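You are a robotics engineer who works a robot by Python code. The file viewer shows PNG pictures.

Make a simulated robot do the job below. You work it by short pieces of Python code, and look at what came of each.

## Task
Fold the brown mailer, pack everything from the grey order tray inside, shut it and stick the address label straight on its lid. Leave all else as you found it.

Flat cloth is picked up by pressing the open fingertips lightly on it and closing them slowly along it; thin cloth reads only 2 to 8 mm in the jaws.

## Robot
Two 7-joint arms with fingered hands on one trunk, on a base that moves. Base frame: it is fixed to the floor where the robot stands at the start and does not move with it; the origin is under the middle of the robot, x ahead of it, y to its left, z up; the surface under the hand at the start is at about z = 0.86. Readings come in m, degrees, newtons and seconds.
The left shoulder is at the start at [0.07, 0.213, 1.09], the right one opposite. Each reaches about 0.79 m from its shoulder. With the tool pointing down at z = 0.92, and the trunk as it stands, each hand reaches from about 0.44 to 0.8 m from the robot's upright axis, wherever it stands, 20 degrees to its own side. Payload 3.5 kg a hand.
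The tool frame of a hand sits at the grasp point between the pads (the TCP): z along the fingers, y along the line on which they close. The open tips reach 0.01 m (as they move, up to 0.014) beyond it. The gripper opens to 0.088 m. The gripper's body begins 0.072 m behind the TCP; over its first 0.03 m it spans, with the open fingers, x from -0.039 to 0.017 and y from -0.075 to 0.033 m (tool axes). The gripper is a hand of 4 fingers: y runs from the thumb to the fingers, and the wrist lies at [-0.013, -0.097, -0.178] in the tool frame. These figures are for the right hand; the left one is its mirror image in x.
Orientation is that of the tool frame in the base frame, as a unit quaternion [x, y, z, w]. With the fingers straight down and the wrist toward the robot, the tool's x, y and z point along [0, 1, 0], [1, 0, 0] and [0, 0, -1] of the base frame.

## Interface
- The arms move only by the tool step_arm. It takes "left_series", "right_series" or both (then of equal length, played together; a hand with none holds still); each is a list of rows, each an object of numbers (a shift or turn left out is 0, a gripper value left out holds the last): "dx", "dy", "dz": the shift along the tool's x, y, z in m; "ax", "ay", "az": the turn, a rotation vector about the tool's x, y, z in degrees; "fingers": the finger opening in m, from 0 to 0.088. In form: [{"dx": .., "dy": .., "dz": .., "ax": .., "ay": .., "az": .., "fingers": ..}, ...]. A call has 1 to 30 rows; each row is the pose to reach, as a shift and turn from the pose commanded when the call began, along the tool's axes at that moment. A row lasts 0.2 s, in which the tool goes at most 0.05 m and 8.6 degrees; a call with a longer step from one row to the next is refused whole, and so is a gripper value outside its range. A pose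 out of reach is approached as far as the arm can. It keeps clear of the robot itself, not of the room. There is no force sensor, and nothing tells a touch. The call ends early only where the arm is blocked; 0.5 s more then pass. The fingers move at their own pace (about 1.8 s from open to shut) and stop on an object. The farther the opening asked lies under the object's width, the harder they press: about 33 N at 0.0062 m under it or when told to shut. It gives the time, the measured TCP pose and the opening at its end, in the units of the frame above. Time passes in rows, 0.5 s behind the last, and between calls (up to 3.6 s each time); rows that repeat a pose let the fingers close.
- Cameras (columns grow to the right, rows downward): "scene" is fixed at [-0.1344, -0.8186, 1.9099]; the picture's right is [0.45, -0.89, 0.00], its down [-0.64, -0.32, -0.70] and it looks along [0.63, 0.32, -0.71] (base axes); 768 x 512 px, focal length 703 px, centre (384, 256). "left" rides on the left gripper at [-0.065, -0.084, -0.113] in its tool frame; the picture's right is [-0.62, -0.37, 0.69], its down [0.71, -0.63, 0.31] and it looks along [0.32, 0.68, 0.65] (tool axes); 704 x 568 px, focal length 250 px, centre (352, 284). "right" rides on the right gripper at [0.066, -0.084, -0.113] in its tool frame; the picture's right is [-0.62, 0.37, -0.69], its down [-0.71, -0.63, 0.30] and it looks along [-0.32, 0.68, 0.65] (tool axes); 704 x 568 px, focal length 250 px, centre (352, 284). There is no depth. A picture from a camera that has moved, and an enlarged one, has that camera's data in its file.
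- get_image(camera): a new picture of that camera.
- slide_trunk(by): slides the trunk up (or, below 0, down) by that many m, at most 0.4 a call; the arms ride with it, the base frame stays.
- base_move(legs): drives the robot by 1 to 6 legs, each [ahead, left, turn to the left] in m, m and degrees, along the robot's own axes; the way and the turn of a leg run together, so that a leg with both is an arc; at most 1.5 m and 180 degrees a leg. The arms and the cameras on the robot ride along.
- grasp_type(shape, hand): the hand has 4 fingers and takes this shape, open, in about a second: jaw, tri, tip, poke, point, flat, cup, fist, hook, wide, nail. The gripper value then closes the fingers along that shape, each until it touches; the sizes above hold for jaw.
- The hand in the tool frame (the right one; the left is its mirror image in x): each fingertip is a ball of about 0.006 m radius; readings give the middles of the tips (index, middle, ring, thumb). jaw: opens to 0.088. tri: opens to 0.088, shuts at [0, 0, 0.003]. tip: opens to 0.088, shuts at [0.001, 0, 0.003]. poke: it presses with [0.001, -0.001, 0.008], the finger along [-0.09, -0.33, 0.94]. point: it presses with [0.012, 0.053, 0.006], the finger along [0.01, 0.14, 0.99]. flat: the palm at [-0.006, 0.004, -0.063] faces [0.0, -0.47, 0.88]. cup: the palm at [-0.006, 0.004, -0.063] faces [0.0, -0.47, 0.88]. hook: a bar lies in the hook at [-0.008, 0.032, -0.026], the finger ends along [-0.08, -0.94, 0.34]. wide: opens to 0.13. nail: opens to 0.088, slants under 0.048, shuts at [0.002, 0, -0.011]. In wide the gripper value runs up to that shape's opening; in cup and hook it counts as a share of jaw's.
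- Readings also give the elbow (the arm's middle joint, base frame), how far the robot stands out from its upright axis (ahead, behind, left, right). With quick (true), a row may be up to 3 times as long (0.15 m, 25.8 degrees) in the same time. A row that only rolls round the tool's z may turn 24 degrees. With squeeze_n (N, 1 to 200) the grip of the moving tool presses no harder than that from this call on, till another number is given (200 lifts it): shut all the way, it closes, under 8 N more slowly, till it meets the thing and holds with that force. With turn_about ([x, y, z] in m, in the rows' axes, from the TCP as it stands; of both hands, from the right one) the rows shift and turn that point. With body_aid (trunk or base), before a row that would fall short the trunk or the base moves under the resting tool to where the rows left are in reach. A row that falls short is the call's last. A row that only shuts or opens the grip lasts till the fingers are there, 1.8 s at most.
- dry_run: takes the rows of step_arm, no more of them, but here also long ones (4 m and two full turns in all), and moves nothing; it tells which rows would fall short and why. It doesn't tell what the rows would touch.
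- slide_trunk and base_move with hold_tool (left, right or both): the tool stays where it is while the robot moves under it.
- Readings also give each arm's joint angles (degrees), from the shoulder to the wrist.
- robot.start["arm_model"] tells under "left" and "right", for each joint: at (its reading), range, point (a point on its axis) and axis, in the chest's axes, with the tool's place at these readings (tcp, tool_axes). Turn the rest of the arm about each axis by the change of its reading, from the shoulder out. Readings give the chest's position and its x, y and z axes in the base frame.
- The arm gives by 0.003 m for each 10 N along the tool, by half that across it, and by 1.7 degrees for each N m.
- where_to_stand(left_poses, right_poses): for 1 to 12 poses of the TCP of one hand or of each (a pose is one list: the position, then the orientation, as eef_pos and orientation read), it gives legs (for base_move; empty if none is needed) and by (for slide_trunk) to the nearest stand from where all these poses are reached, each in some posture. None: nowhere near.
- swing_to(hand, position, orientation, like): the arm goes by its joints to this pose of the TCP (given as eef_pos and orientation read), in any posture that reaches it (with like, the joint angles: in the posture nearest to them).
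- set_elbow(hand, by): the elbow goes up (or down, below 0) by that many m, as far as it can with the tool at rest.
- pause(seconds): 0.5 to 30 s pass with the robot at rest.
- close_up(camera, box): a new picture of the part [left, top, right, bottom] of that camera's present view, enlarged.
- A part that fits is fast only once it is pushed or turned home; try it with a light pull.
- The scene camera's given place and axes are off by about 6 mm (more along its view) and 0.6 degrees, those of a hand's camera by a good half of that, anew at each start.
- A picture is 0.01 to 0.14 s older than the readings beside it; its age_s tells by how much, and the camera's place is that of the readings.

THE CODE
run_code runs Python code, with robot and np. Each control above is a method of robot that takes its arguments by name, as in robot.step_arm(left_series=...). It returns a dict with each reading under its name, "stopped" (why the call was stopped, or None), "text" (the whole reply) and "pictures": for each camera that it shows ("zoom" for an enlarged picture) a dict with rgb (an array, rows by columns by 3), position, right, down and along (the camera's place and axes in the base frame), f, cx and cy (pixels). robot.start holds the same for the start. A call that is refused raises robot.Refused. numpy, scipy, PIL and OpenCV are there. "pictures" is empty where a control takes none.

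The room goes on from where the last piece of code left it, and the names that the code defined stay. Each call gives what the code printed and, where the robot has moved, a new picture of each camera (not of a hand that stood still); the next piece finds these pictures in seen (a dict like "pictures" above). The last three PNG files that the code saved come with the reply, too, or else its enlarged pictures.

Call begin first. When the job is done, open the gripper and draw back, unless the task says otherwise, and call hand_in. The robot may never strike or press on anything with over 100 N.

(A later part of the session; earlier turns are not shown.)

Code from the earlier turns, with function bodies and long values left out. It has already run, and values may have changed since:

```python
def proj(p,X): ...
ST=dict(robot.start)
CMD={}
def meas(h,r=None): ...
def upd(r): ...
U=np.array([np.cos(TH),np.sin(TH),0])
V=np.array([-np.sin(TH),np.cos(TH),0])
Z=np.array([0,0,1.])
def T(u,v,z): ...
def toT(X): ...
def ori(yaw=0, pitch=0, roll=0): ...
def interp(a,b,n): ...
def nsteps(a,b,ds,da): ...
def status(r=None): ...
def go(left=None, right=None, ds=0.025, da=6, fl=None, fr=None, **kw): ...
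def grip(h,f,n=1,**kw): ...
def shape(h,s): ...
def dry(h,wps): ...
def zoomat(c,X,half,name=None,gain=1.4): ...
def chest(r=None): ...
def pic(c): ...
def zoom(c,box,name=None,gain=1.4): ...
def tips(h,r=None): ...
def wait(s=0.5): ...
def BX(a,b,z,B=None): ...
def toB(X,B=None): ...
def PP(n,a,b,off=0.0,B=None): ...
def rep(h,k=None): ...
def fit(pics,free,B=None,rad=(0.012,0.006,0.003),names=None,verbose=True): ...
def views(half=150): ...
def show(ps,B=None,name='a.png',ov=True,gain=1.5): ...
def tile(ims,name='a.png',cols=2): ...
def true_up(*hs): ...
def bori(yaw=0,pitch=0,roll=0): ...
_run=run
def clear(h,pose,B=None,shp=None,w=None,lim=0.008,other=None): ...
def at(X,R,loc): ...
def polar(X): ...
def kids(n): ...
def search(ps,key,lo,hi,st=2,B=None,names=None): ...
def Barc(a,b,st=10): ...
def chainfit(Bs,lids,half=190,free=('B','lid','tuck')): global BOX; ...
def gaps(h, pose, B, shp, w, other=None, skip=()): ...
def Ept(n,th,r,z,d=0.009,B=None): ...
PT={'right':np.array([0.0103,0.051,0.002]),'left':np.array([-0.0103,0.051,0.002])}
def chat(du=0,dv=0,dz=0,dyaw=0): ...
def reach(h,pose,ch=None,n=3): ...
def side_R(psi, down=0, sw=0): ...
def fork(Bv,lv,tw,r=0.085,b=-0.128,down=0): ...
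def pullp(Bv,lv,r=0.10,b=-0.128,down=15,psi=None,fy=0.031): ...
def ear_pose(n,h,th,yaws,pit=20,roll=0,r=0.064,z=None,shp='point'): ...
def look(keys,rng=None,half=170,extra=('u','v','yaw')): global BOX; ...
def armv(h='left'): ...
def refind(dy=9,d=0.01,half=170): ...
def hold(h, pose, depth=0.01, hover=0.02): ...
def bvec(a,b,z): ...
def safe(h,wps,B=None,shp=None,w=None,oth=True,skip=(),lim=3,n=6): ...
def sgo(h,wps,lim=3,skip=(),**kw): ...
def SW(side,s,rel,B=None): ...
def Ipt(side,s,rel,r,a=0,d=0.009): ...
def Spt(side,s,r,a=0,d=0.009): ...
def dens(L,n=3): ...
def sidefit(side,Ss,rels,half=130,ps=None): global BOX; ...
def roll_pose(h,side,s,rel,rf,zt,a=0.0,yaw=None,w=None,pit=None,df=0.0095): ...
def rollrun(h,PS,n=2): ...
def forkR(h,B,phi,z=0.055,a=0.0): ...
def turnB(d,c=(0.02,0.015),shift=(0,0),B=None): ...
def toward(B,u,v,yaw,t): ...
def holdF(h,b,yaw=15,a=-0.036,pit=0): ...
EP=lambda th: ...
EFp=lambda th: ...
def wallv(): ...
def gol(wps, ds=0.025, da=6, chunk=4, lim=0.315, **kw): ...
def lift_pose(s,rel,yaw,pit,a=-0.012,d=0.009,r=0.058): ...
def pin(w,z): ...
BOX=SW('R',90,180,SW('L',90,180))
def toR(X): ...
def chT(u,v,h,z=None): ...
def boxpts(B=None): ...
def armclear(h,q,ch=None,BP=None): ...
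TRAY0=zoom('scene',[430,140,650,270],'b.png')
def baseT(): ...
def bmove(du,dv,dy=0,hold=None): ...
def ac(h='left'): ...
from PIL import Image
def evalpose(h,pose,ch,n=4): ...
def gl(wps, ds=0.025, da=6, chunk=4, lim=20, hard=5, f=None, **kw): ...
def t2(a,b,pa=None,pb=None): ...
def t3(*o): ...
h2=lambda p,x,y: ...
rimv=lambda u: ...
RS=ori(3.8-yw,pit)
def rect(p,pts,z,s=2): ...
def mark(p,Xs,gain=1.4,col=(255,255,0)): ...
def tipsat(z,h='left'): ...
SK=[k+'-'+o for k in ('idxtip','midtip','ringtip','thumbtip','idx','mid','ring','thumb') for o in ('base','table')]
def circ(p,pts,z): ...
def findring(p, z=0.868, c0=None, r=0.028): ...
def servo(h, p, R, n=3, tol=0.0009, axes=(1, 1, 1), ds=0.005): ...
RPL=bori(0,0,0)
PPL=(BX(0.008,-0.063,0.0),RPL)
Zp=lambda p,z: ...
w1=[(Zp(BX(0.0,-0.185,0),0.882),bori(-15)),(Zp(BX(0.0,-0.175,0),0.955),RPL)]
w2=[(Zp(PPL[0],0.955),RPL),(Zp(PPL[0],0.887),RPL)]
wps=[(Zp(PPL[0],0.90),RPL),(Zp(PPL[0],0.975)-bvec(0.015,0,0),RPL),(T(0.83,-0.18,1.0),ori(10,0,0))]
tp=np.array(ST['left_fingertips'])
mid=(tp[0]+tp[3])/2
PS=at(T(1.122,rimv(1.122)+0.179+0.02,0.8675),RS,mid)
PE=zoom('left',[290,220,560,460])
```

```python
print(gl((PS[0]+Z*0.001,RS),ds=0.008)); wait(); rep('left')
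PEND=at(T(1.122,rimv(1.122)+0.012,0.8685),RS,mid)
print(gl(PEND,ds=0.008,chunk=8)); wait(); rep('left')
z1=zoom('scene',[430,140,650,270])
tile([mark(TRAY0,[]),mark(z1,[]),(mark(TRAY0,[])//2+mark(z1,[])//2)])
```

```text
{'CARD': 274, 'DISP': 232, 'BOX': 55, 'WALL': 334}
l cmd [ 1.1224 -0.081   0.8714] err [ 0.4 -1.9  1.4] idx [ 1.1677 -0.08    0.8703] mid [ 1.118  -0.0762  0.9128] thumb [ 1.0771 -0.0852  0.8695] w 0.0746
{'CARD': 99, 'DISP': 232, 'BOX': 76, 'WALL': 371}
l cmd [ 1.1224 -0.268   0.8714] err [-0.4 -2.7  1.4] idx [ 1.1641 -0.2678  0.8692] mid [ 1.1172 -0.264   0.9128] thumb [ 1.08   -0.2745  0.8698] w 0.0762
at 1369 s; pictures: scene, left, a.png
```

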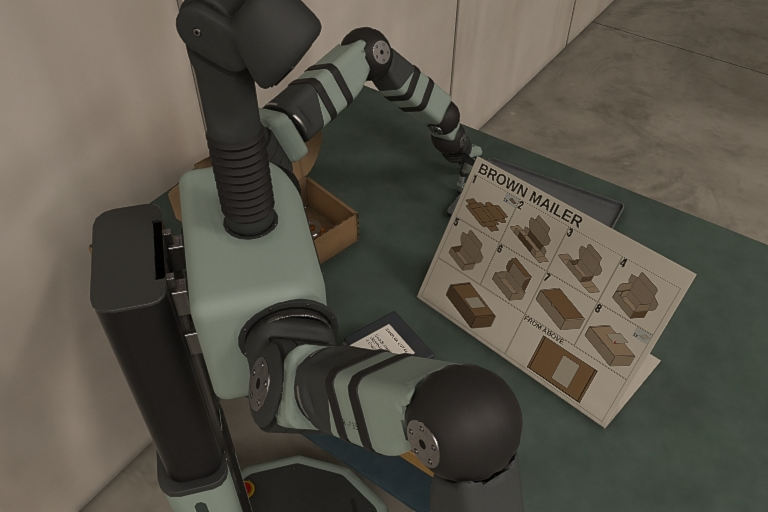

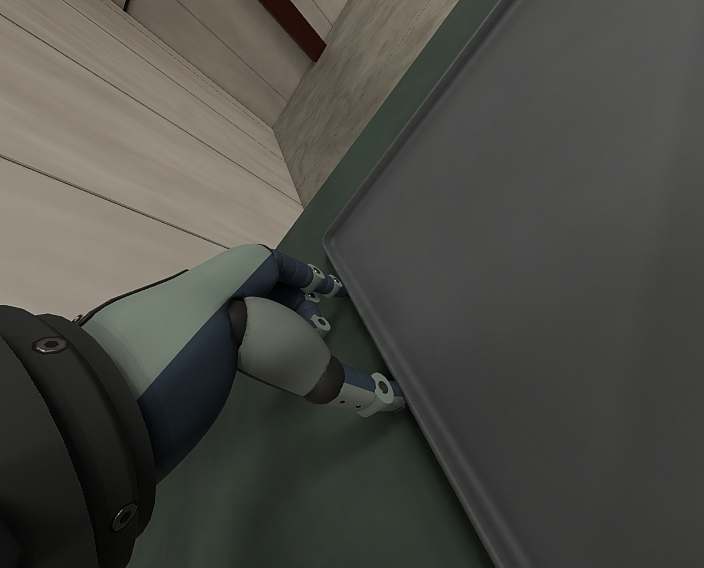

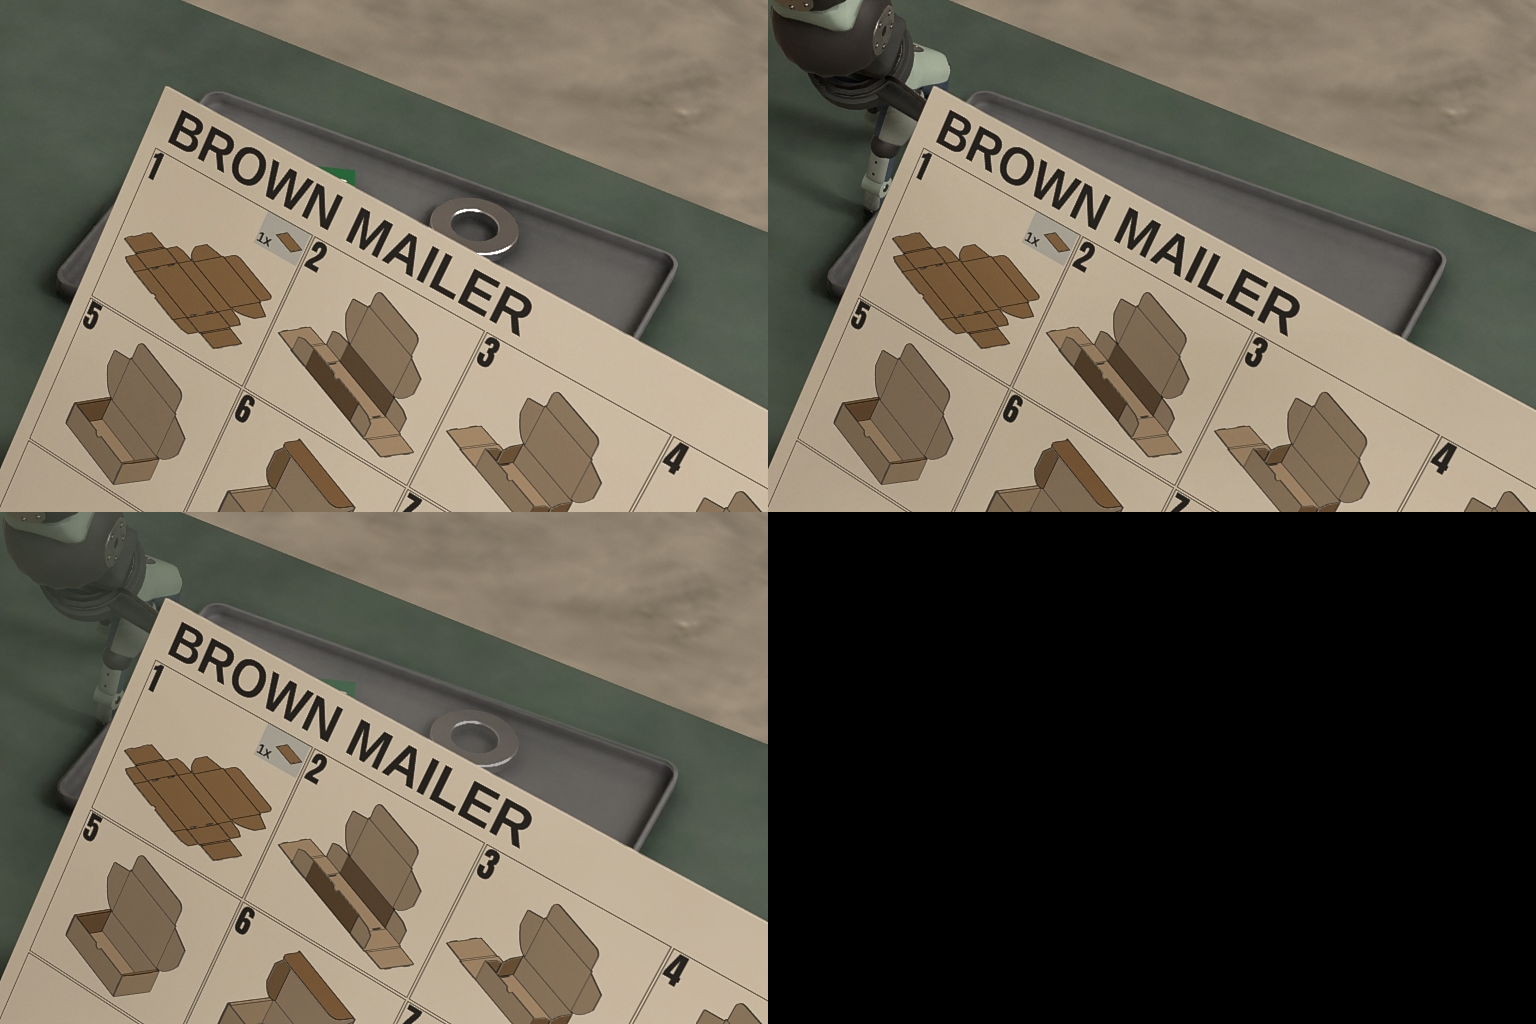

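```python
p0,R0=CMD['left']
go(left=(p0+V*0.012,R0),ds=0.006)
print(gl([(p0+V*0.015+Z*0.05,R0),(T(1.02,-0.19,1.0),ori(10,0))],ds=0.02))
print(safe('left',(CMD['left'][0]-U*0.28,None),n=12))
bmove(-0.28,-0.005); print(ac(),ac('right'))
print(gl((T(0.62,-0.22,1.0),ori(15,10)),ds=0.02)); shape('left','poke')
status(); print(toT(meas('right')[0]), meas('right')[1].apply([0,1,0])@np.array([U,V,Z]).T, meas('right')[1].apply([0,0,1])@np.array([U,V,Z]).T)
```

```text
{'CARD': 122, 'DISP': 231, 'BOX': 102, 'WALL': 339}
(30, '')
base None [0.107, -0.293, -40.2]
{'CARD': 266, 'DISP': 250, 'BOX': 149, 'WALL': 351} {'CARD': 686, 'DISP': 429, 'BOX': 582, 'WALL': 721}
Traceback (most recent call last):
  File "code210", line 6, in <module>
    print(gl((T(0.62,-0.22,1.0),ori(15,10)),ds=0.02)); shape('left','poke')
          ~~^^^^^^^^^^^^^^^^^^^^^^^^^^^^^^^^^^^^^^^^
  File "code166", line 7, in gl
    if 'short' in t: raise RuntimeError(t)
                     ^^^^^^^^^^^^^^^^^^^^^
RuntimeError: left hand would fall short: row 6, 7 (row 6: joint 4 at its end (1 is at the shoulder); short by 0.006 m and 0.0 degrees; the last pose is in reach with the trunk moved by -0.5 m; with body_aid the robot looks for a place from which the rows are in reach)
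at 1377 s; pictures: scene, right, left
```

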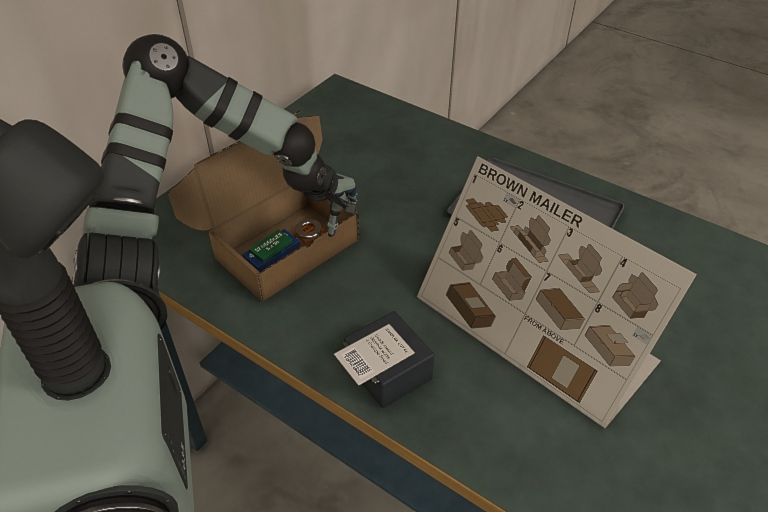

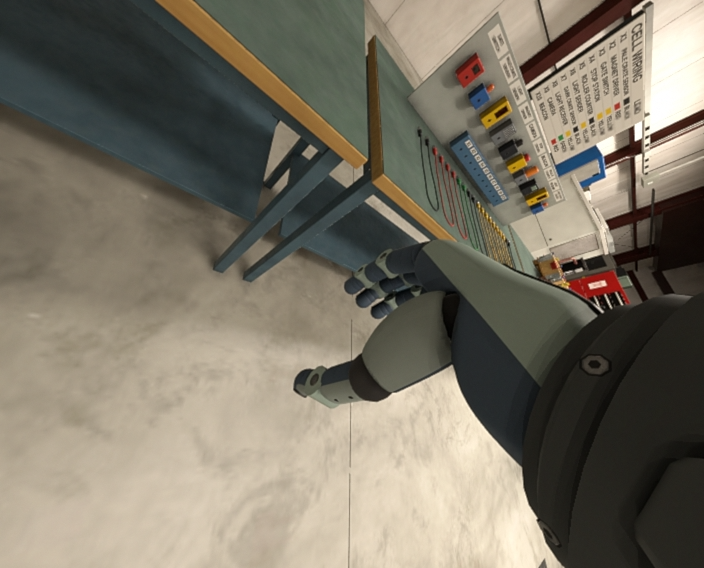

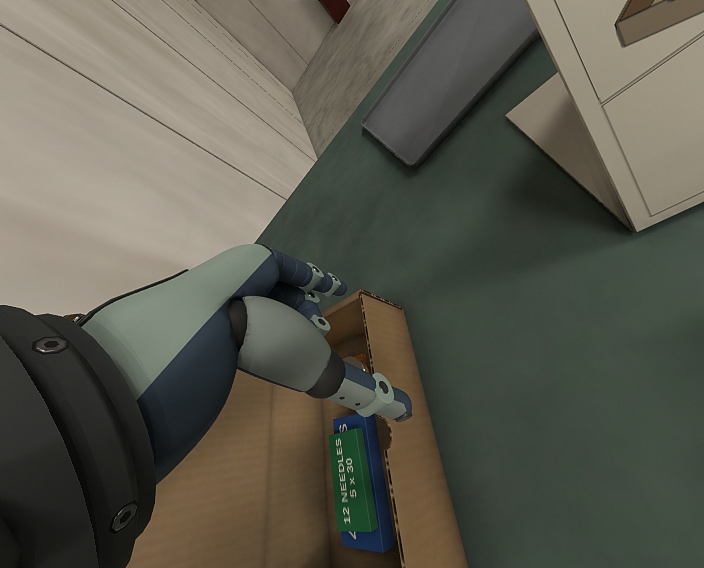

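```python
bmove(0.0,0.0,45,hold='left'); print(ac(),ac('right'))
print(gl((T(0.62,-0.22,1.0),ori(25,10)),ds=0.02)); shape('left','poke')
status(); print(toT(meas('right')[0]), toT(meas('right')[1].apply([0,1,0])), toT(meas('right')[1].apply([0,0,1])))
ps=look(['B','lid','tuck','wL','wR','F']); print({k:round(float(v),4) for k,v in BOX.items()})
```

```text
base None [0.105, -0.297, 5.5]
{'CARD': 268, 'DISP': 252, 'BOX': 146, 'WALL': 348} {'CARD': 376, 'DISP': 330, 'BOX': 483, 'WALL': 705}
{'CARD': 312, 'DISP': 198, 'BOX': 195, 'WALL': 348}
L T [ 0.6215 -0.2193  0.9996] err [ 1.4  0.6 -0.4] deg 0.2 w 0.0 q [126.6, -13.3, 45.6, 103.6, 63.2, 11.3, 41.0] elb [ 0.4  -0.14  1.38]
R T [ 0.485  -0.7573  0.9915] err [-0.1 -0.1  0. ] deg 0.0 w 0.0575 q [152.7, 36.2, -64.4, 114.9, -47.9, -8.7, -65.8] elb [ 0.33 -0.68  1.42]
[ 0.485  -0.7573  0.9915] [0.961  0.2766 0.0013] [ 0.0017 -0.0011 -1.    ]
{'u': 0.7136, 'v': -0.0767, 'yaw': 78.8, 'B': 85.0, 'lid': -1.9, 'tuck': 57.6, 'wL': 3.0, 'wR': 2.3, 'F': 90.5} n 861 med mm 0.75
{'u': 0.7136, 'v': -0.0767, 'yaw': 78.8073, 'z': 0.863, 'F': 90.4731, 'B': 84.982, 'lid': -1.9063, 'tuck': 57.6198, 'eFL': 90.0, 'eBL': 90.0, 'wL': 2.9606, 'SL': 90.0, 'spL': 90.0, 'IL': 90.0, 'eFR': 90.0, 'eBR': 90.0, 'wR': 2.315, 'SR': 90.0, 'spR': 90.0, 'IR': 90.0}
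at 1388 s; pictures: scene, right, left, a.png
```

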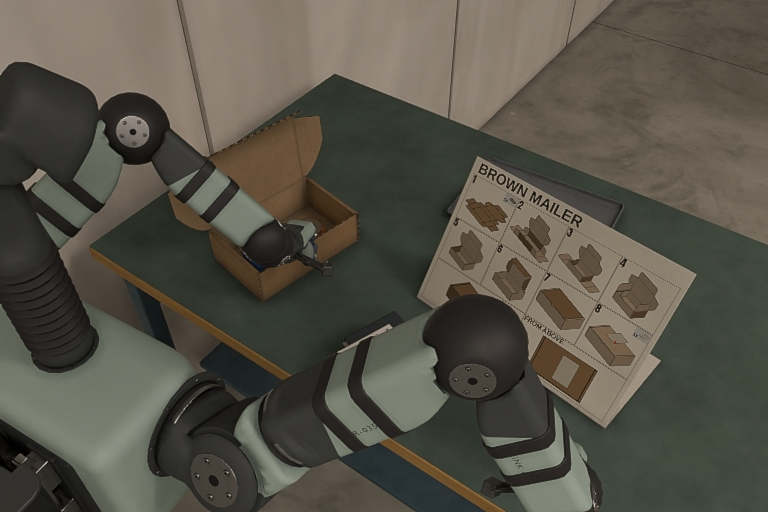

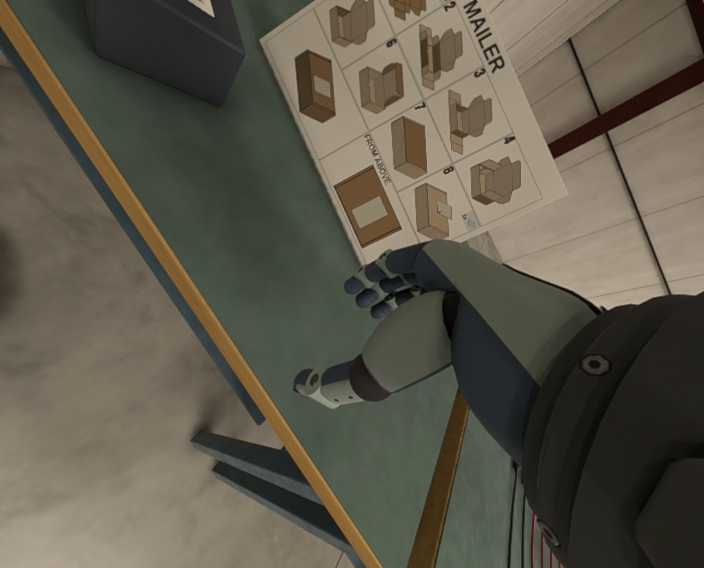

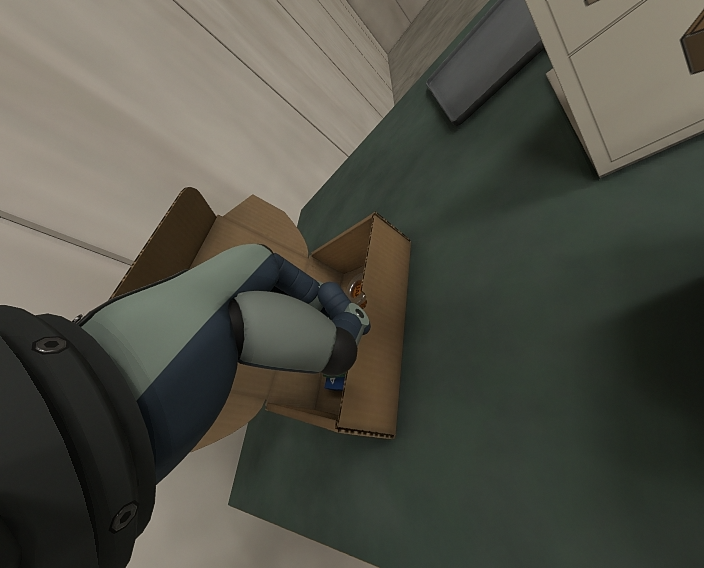

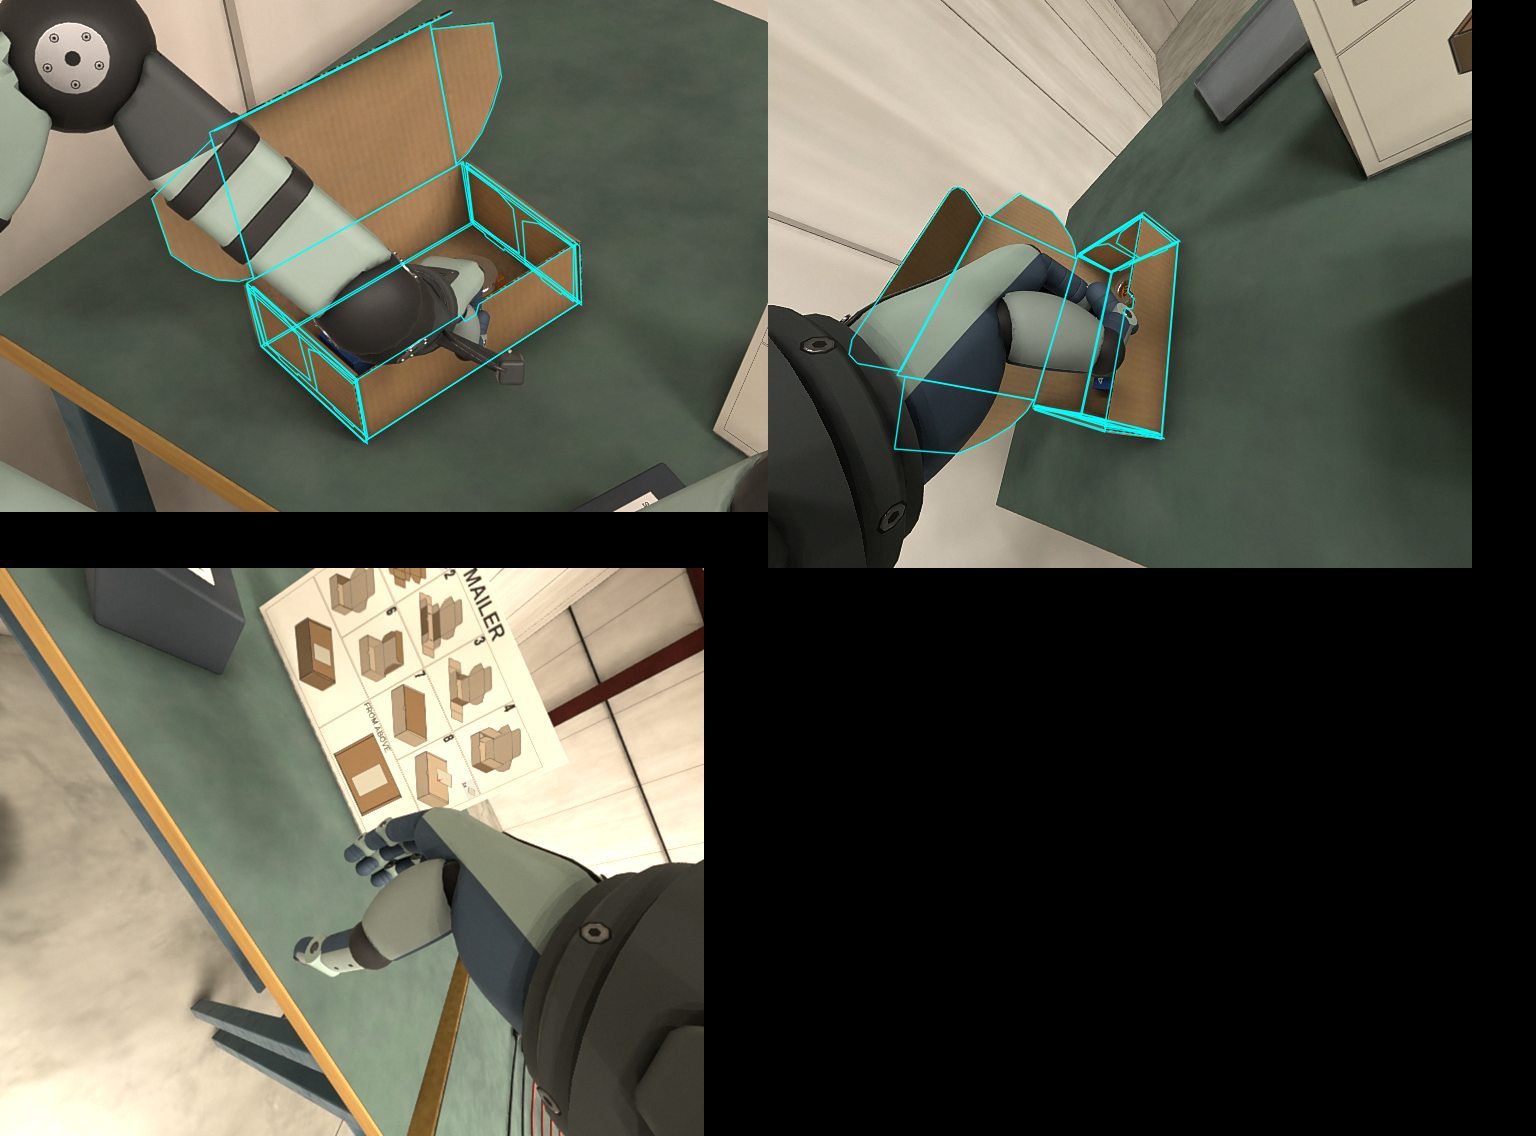

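```python
shape('left','point'); wait(0.5); print(np.round(ST['left_fingertips'][0],4))
def pushF(B,yaw,gap=0.0,z=0.028,b=0.10,pit=28): return at(BX(-0.0815-0.0055-gap,b,z,B),ori(yaw,pit),PT['left'])
Bs=[turnB(-d,(0.0,-0.06)) for d in np.arange(0,26,5)]
P0=pushF(BOX,45,0.015)
w0=[(P0[0]+Z*0.08,P0[1]),P0]
print(safe('left',w0), [gaps('left',pushF(B,45-3*i),B,'point',0,skip=('idxtip-F','idxtip-eFL','idxtip-SL','idxtip-IL')) for i,B in enumerate(Bs)])
print(gl(w0,ds=0.02)); true_up('left')
print(gl([pushF(B,45-3*i) for i,B in enumerate(Bs)],ds=0.006,chunk=8)); wait(); rep('left')
BOX=Bs[-1]; ps=look([])
```

```text
[-0.0112  0.0517 -0.0004]
Traceback (most recent call last):
  File "code212", line 6, in <module>
    print(safe('left',w0), [gaps('left',pushF(B,45-3*i),B,'point',0,skip=('idxtip-F','idxtip-eFL','idxtip-SL','idxtip-IL')) for i,B in enumerate(Bs)])
          ~~~~^^^^^^^^^^^
  File "code114", line 8, in safe
    if worst[0]<lim: raise RuntimeError('GAP %s'%(worst,))
                     ^^^^^^^^^^^^^^^^^^^^^^^^^^^^^^^^^^^^^
RuntimeError: GAP (-9, 'cam-DISP')
at 1390 s; pictures: scene, left
```

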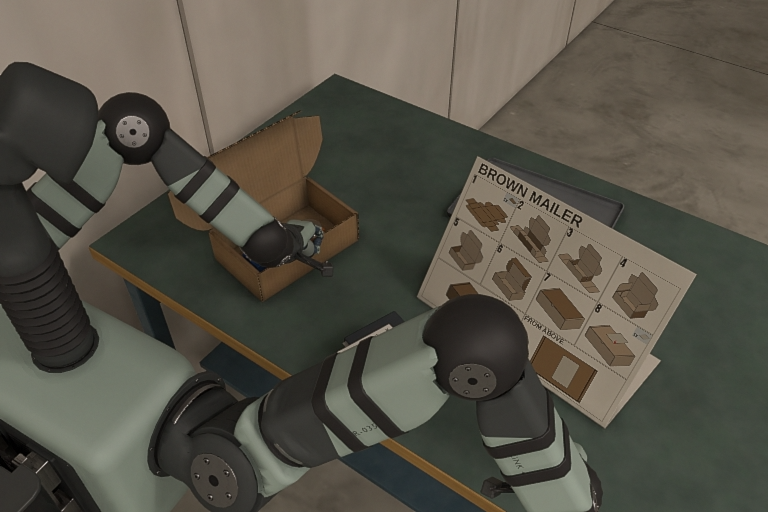

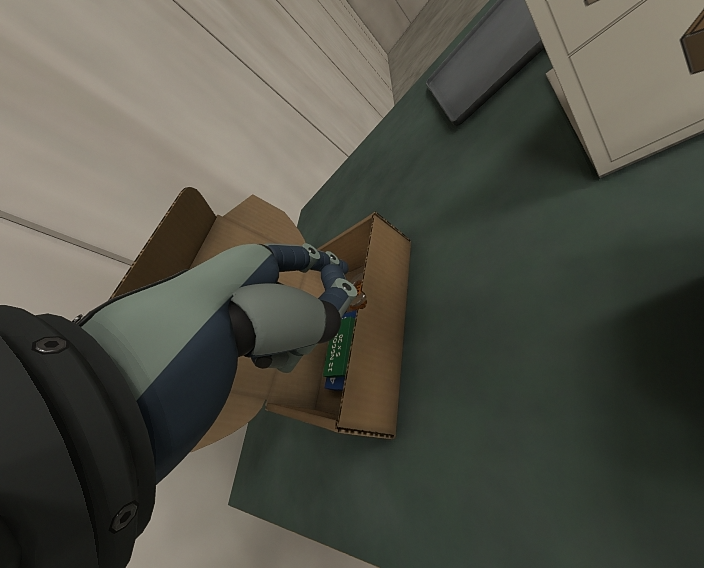

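```python
for yw in (20,30,40):
    for pit in (12,18,24):
        P0=pushF(BOX,yw,0.012,pit=pit); P1=pushF(BOX,yw,0.0,pit=pit)
        print(yw,pit,clear('left',P0,lim=0.03).get('cam-DISP'),gaps('left',P1,BOX,'point',0,skip=('idxtip-F','idxtip-eFL','idxtip-SL','idxtip-IL','idxtip-spL')),reach('left',P0,n=1))
```

```text
20 12 None (5, 'idx-F') (10, [0.44, -0.13, 1.28])
20 18 None (5, 'idx-F') (3, [0.44, -0.17, 1.26])
20 24 None (6, 'idx-F') None
30 12 None (6, 'idx-F') (8, [0.38, 0.05, 1.07])
30 18 None (7, 'idx-F') (0, [0.43, -0.18, 1.25])
30 24 None (7, 'idx-F') (6, [0.39, 0.04, 1.09])
40 12 None (7, 'idx-F') (1, [0.43, -0.18, 1.27])
40 18 19 (8, 'idx-F') None
40 24 10 (9, 'idx-F') None
at 1390 s; pictures: none, as the robot has not moved
```

```python
def pushF(B,yaw,gap=0.0,z=0.028,b=0.10,pit=20,h='right'): return at(BX(-0.0815-0.0055-gap,b,z,B),ori(yaw,pit),PT[h])
B50=turnB(-50,(0.0,-0.06)); print(B50['u'],B50['v'],B50['yaw'])
for yw,B in ((50,BOX),(60,BOX),(45,B50),(35,B50)):
    P0=pushF(B,yw,0.012); P1=pushF(B,yw,0.0)
    print(yw,gaps('right',P1,B,'point',0,skip=('idxtip-F','idxtip-eFL','idxtip-SL','idxtip-IL','idxtip-spL')),evalpose('right',P0,chest(),1))
for P in [(T(0.55,0.12,1.2),ori(-20,20)),(T(0.5,0.1,1.2),ori(-10,25)),(T(0.55,0.1,1.22),ori(-20,10))]:
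    print(gaps('left',P,BOX,'point',0),gaps('left',P,B50,'point',0),evalpose('left',P,chest(),1))
```

```text
0.7435533583466928 -0.03578560815965792 28.807257295996962
50 (10, 'idx-F') [(31, [98, 8, 33, 106, -16, 40, -65], [0.49, -0.5, 1.24], {'CARD': 277, 'DISP': 43, 'BOX': 178, 'WALL': 633})]
60 (10, 'idx-F') [(32, [100, 9, 28, 101, -23, 26, -72], [0.49, -0.51, 1.25], {'CARD': 248, 'DISP': 31, 'BOX': 183, 'WALL': 649})]
45 (10, 'idx-F') [(13, [82, -10, 60, 76, 14, 39, -60], [0.47, -0.4, 1.17], {'CARD': 324, 'DISP': 133, 'BOX': 75, 'WALL': 464})]
35 (11, 'idx-F') [(17, [48, -6, 96, 75, -5, 57, -119], [0.41, -0.42, 1.03], {'CARD': 325, 'DISP': 66, 'BOX': 94, 'WALL': 440})]
(30, '') (30, '') [(20, [133, 87, 81, 107, 64, -14, -86], [0.16, 0.22, 1.25], {'CARD': 653, 'DISP': 419, 'BOX': 290, 'WALL': 75})]
(30, '') (30, '') [(16, [127, 99, 95, 128, 66, -3, -70], [0.12, 0.22, 1.22], {'CARD': 653, 'DISP': 419, 'BOX': 302, 'WALL': 77})]
(30, '') (30, '') [(11, [159, 5, -53, 102, -66, -20, -27], [0.28, -0.02, 1.49], {'CARD': 653, 'DISP': 419, 'BOX': 303, 'WALL': 137})]
at 1390 s; pictures: none, as the robot has not moved
```

```python
def gm(left=None,right=None,ds=0.025,da=6,chunk=4,lim=20,hard=5,fl=None,fr=None,**kw):
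    # one or both arms in short calls; watches the arms' clearance to card, dispenser, box, wall
    tg={h:(w if isinstance(w,list) else [w]) for h,w in (('left',left),('right',right)) if w is not None}
    cur={h:CMD[h] for h in tg}; paths={h:[] for h in tg}
    for i in range(max(len(w) for w in tg.values())):
        nx={}
        for h in tg:
            w=tg[h][min(i,len(tg[h])-1)]; nx[h]=(cur[h][0] if w[0] is None else np.array(w[0],float),cur[h][1] if w[1] is None else w[1])
        n=max(nsteps(cur[h],nx[h],ds,da) for h in tg)
        for h in tg: paths[h]+=interp(cur[h],nx[h],n); cur[h]=nx[h]
    n=len(next(iter(paths.values())))
    for h in tg:
        t=dry(h,[paths[h][i] for i in sorted(set(np.linspace(0,n-1,min(n,30)).round().astype(int)))])
        if 'short' in t: raise RuntimeError(t)
    worst={}
    for s in range(0,n,chunk):
        for h in tg:
            c=ac(h)
            if min(c['WALL']-20,c['DISP'],c['CARD'])<lim:
                upd(robot.set_elbow(hand=h,by=0.04)); c2=ac(h); print(h,'elbow up',c,c2); c=c2
            if min(c['WALL'],c['DISP'],c['CARD'])<hard: raise RuntimeError('arm near %s'%c)
        _run({h:paths[h][s:s+chunk] for h in tg},{'left':fl,'right':fr},**kw)
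        for h in tg:
            for k,v in ac(h).items(): worst[h[0]+k]=min(worst.get(h[0]+k,999),v)
    return {k:v for k,v in worst.items() if v<100}
wl=[(T(0.56,-0.17,1.17),ori(10,10)),(T(0.60,0.05,1.2),ori(-5,5))]
print(safe('left',wl)); print(gm(left=wl))
shape('right','point'); wait(0.5)
P0=pushF(BOX,50,0.014,pit=16)
wr=[(T(0.55,-0.62,1.05),ori(25,5)),(T(0.52,-0.30,1.05),ori(50,16)),(P0[0]+Z*0.08,P0[1]),P0]
print(safe('right',wr)); print(gm(right=wr)); true_up('right'); rep('right'); status()
```

```text
(30, '')
{}
(15, 'idxtip-F')
{'rDISP': 57}
r cmd [ 0.5719 -0.201   0.8789] err [ 0.   1.  -1.8] idx [ 0.5956 -0.1533  0.8915] mid [ 0.5654 -0.2193  0.9224] thumb [ 0.5731 -0.176   0.9051] w 0.0
L T [0.6011 0.0517 1.2001] err [1.1 1.6 0. ] deg 0.4 w 0.0809 q [160.4, 51.8, 35.7, 106.2, 50.4, -12.9, -48.3] elb [0.22 0.15 1.4 ]
R T [ 0.5719 -0.2     0.8771] err [ 0.   0.9 -1.8] deg 0.3 w 0.0 q [110.7, -10.2, 16.8, 106.9, -19.3, 40.7, -41.1] elb [ 0.47 -0.41  1.3 ]
at 1413 s; pictures: scene, right, left
```

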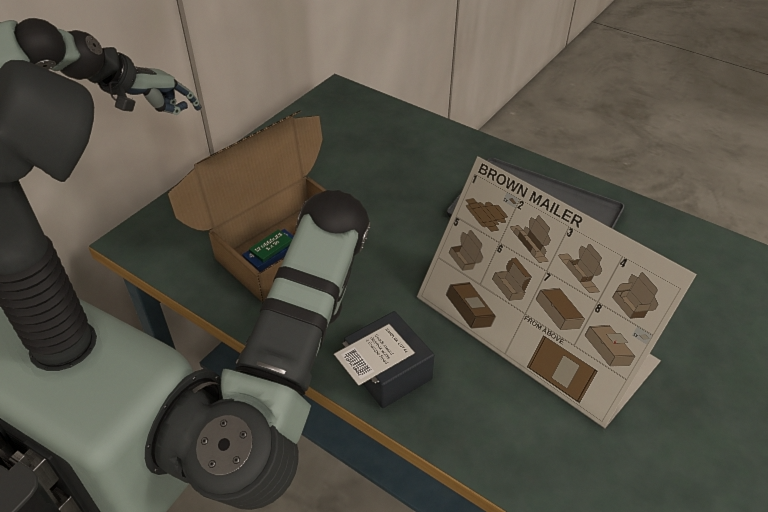

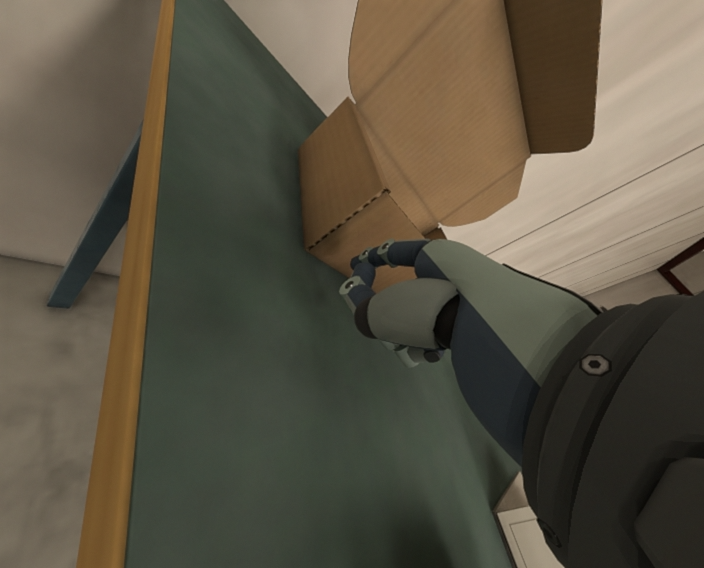

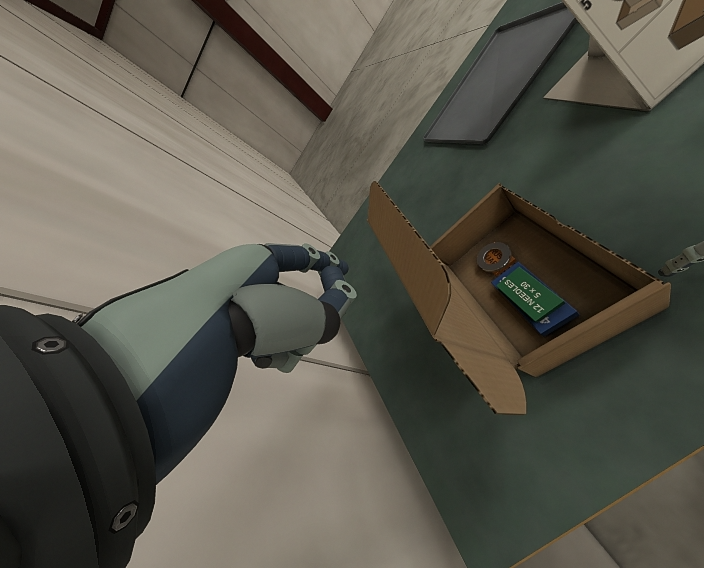

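```python
B0=dict(BOX); Bs=[turnB(-d,(0.0,-0.06)) for d in np.arange(0,26,5)]
print(gm(right=[pushF(B,50-0.5*i,pit=16) for i,B in enumerate(Bs)],ds=0.005,chunk=10)); wait(); rep('right')
BOX=Bs[-1]; ps=views(); BOX=refind(ps) if False else BOX; ps=look([])
```

```text
{'rDISP': 79}
r cmd [ 0.5661 -0.1076  0.8789] err [-1.6  1.  -2.7] idx [ 0.5888 -0.0613  0.8908] mid [ 0.557  -0.1258  0.9214] thumb [ 0.5666 -0.0827  0.9044] w 0.0805
{'u': 0.7267, 'v': -0.0498, 'yaw': 54.9} n 617 med mm 1.56
at 1419 s; pictures: scene, right, a.png
```

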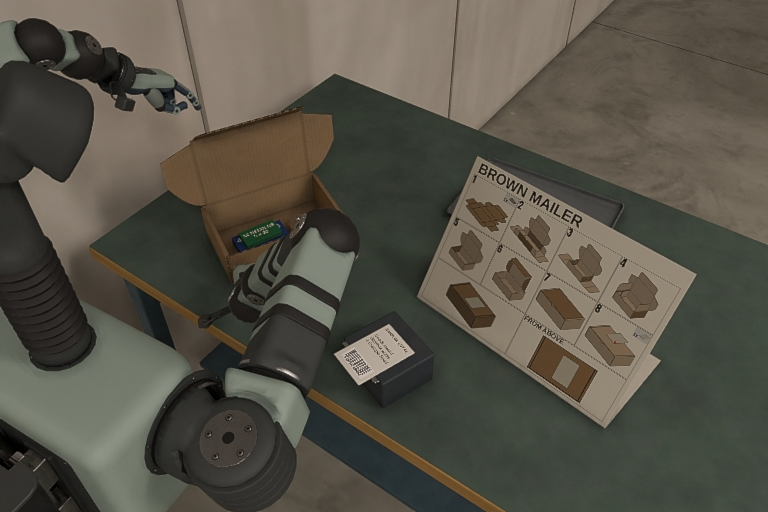

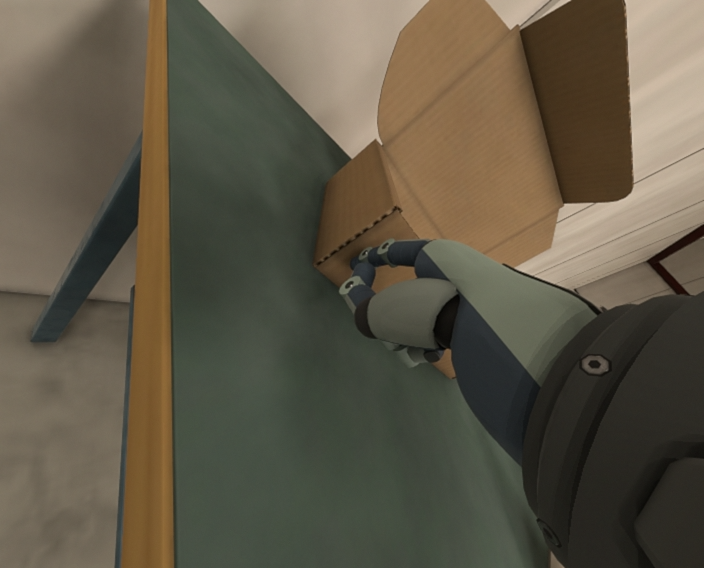

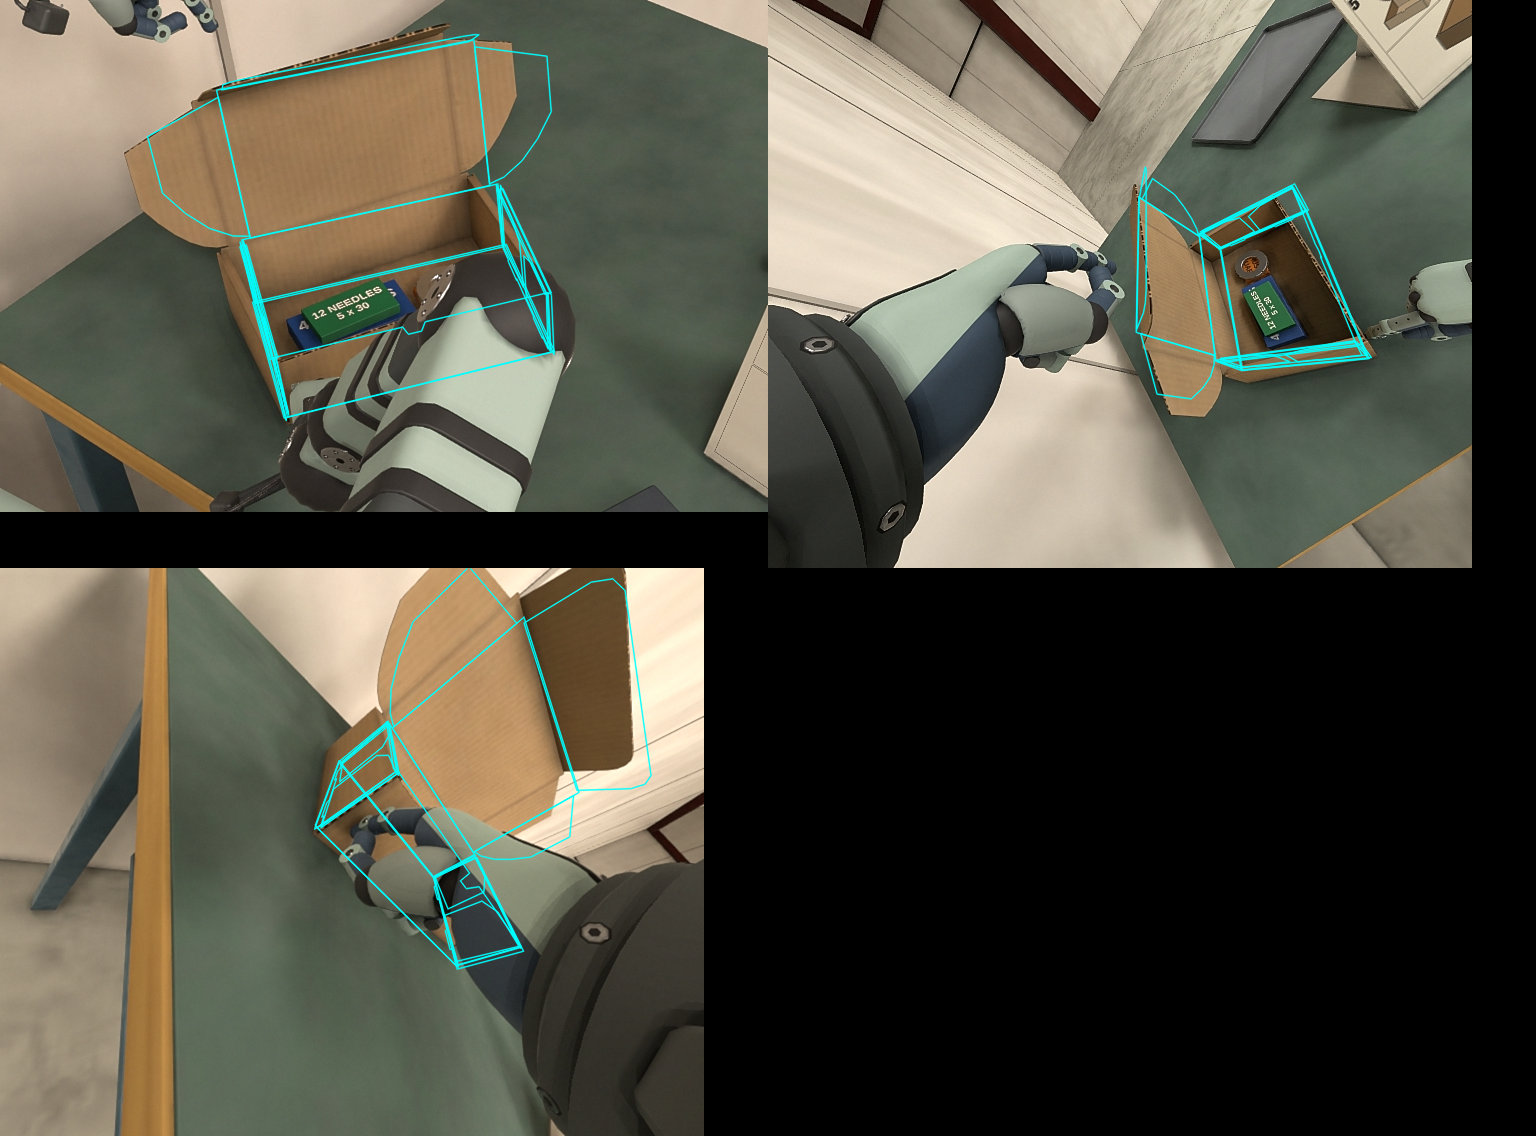

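```python
def onpts(ps,obs,B=None,keys=('u','v','yaw')):
    # least squares on hand-picked points: obs = (picture index, function of B giving the 3D point, x, y)
    from scipy.optimize import least_squares
    B=dict(B or BOX); sc={'u':.01,'v':.01}
    def mk(x): o=dict(B); o.update({k:B[k]+xi*sc.get(k,1) for k,xi in zip(keys,x)}); return o
    r=least_squares(lambda x:np.concatenate([proj(ps[i],f(mk(x)))-[a,b] for i,f,a,b in obs]),np.zeros(len(keys)))
    print('px',np.abs(r.fun).max().round(1)); return mk(r.x)
wt=lambda n,s:(lambda B:PP(n,0.1535+0.125,s*0.18,0,B))
BOX=onpts(ps,[(0,wt('wL',1),125,153),(0,wt('wR',-1),512,43),(0,lambda B:BX(0.0785,0.1255,0.075,B),218,253)])
BOX=fit(ps,['u','v','yaw'],rad=(0.008,0.004,0.003)); show(ps)
```

```text
px 0.9
{'u': 0.7237, 'v': -0.0353, 'yaw': 62.6} n 1243 med mm 1.15
at 1419 s; pictures: a.png
```

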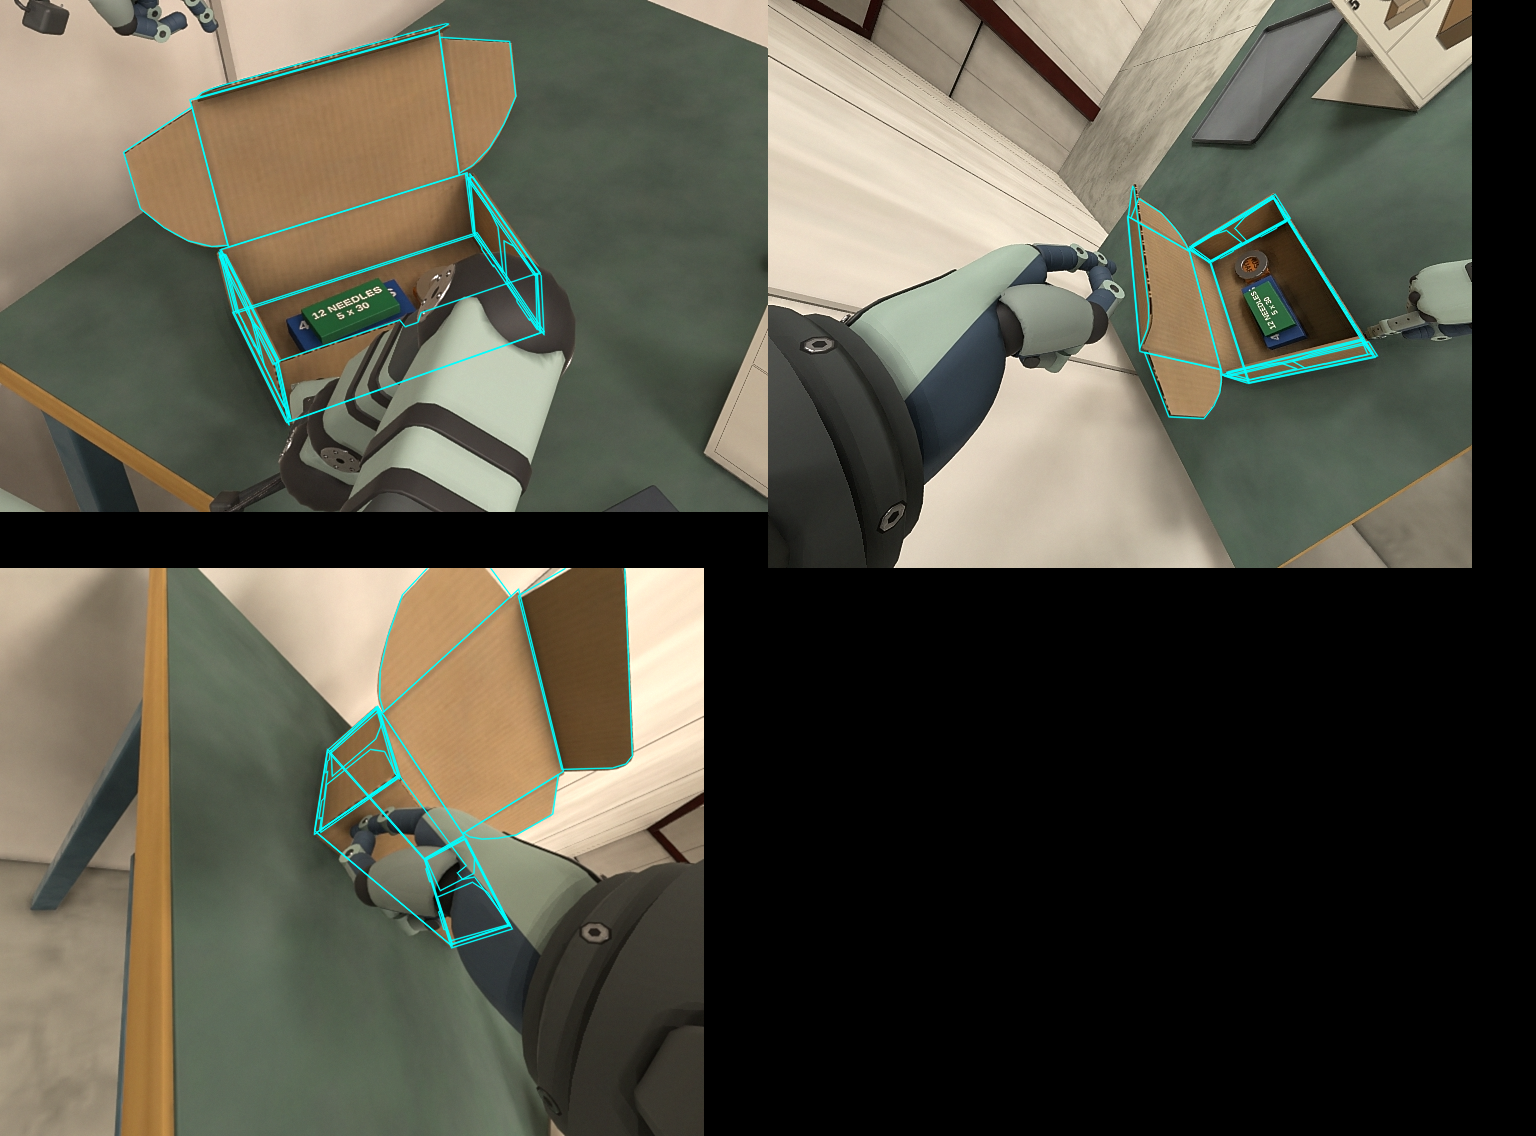

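```python
Bs=[turnB(-d,(0.0,-0.15)) for d in np.arange(0,11,5)]
tipb=toB(T(*tips('right')[0])); print(tipb)
print(gm(right=[pushF(B,47,pit=16,b=tipb[1],gap=0.0015) for i,B in enumerate(Bs)][1:],ds=0.005,chunk=10)); wait(); rep('right')
BOX=Bs[-1]
P1=pushF(BOX,47,0.02,pit=16); print(gm(right=[P1,(P1[0]+Z*0.10,P1[1])],ds=0.015))
shape('right','jaw'); grip('right',0.04)
refind(6,0.01); ps=look([])
def pinchSR(B,z=0.058,a=-0.02): return at(BX(a,-0.1225,z,B),ori(B['yaw']-90,0),np.array([-0.003,0,0.003]))
for d in (0,22):
    B=turnB(-d,(0,0.15)); P=pinchSR(B); print(B['u'],B['v'],B['yaw'],gaps('right',P,B,'jaw',0.04),evalpose('right',P,chest(),2))
```

```text
[-0.0851  0.1079  0.0278]
{}
r cmd [ 0.5719 -0.0613  0.8789] err [-2.7  0.8 -2. ] idx [ 0.5943 -0.0157  0.8913] mid [ 0.5615 -0.0797  0.922 ] thumb [ 0.5715 -0.0367  0.9051] w 0.0001
{}
(832.1, np.float64(0.0), np.float64(-0.005), np.float64(0.0))
{'u': 0.7334, 'v': -0.0149, 'yaw': 53.0} n 1228 med mm 1.10
0.7333815626326026 -0.0148735506071016 53.020948762552266 (15, 'midtip-SR') None
0.6908559546769902 -0.05319194322083368 31.020948762552266 (15, 'midtip-SR') None
at 1428 s; pictures: scene, right, a.png
```

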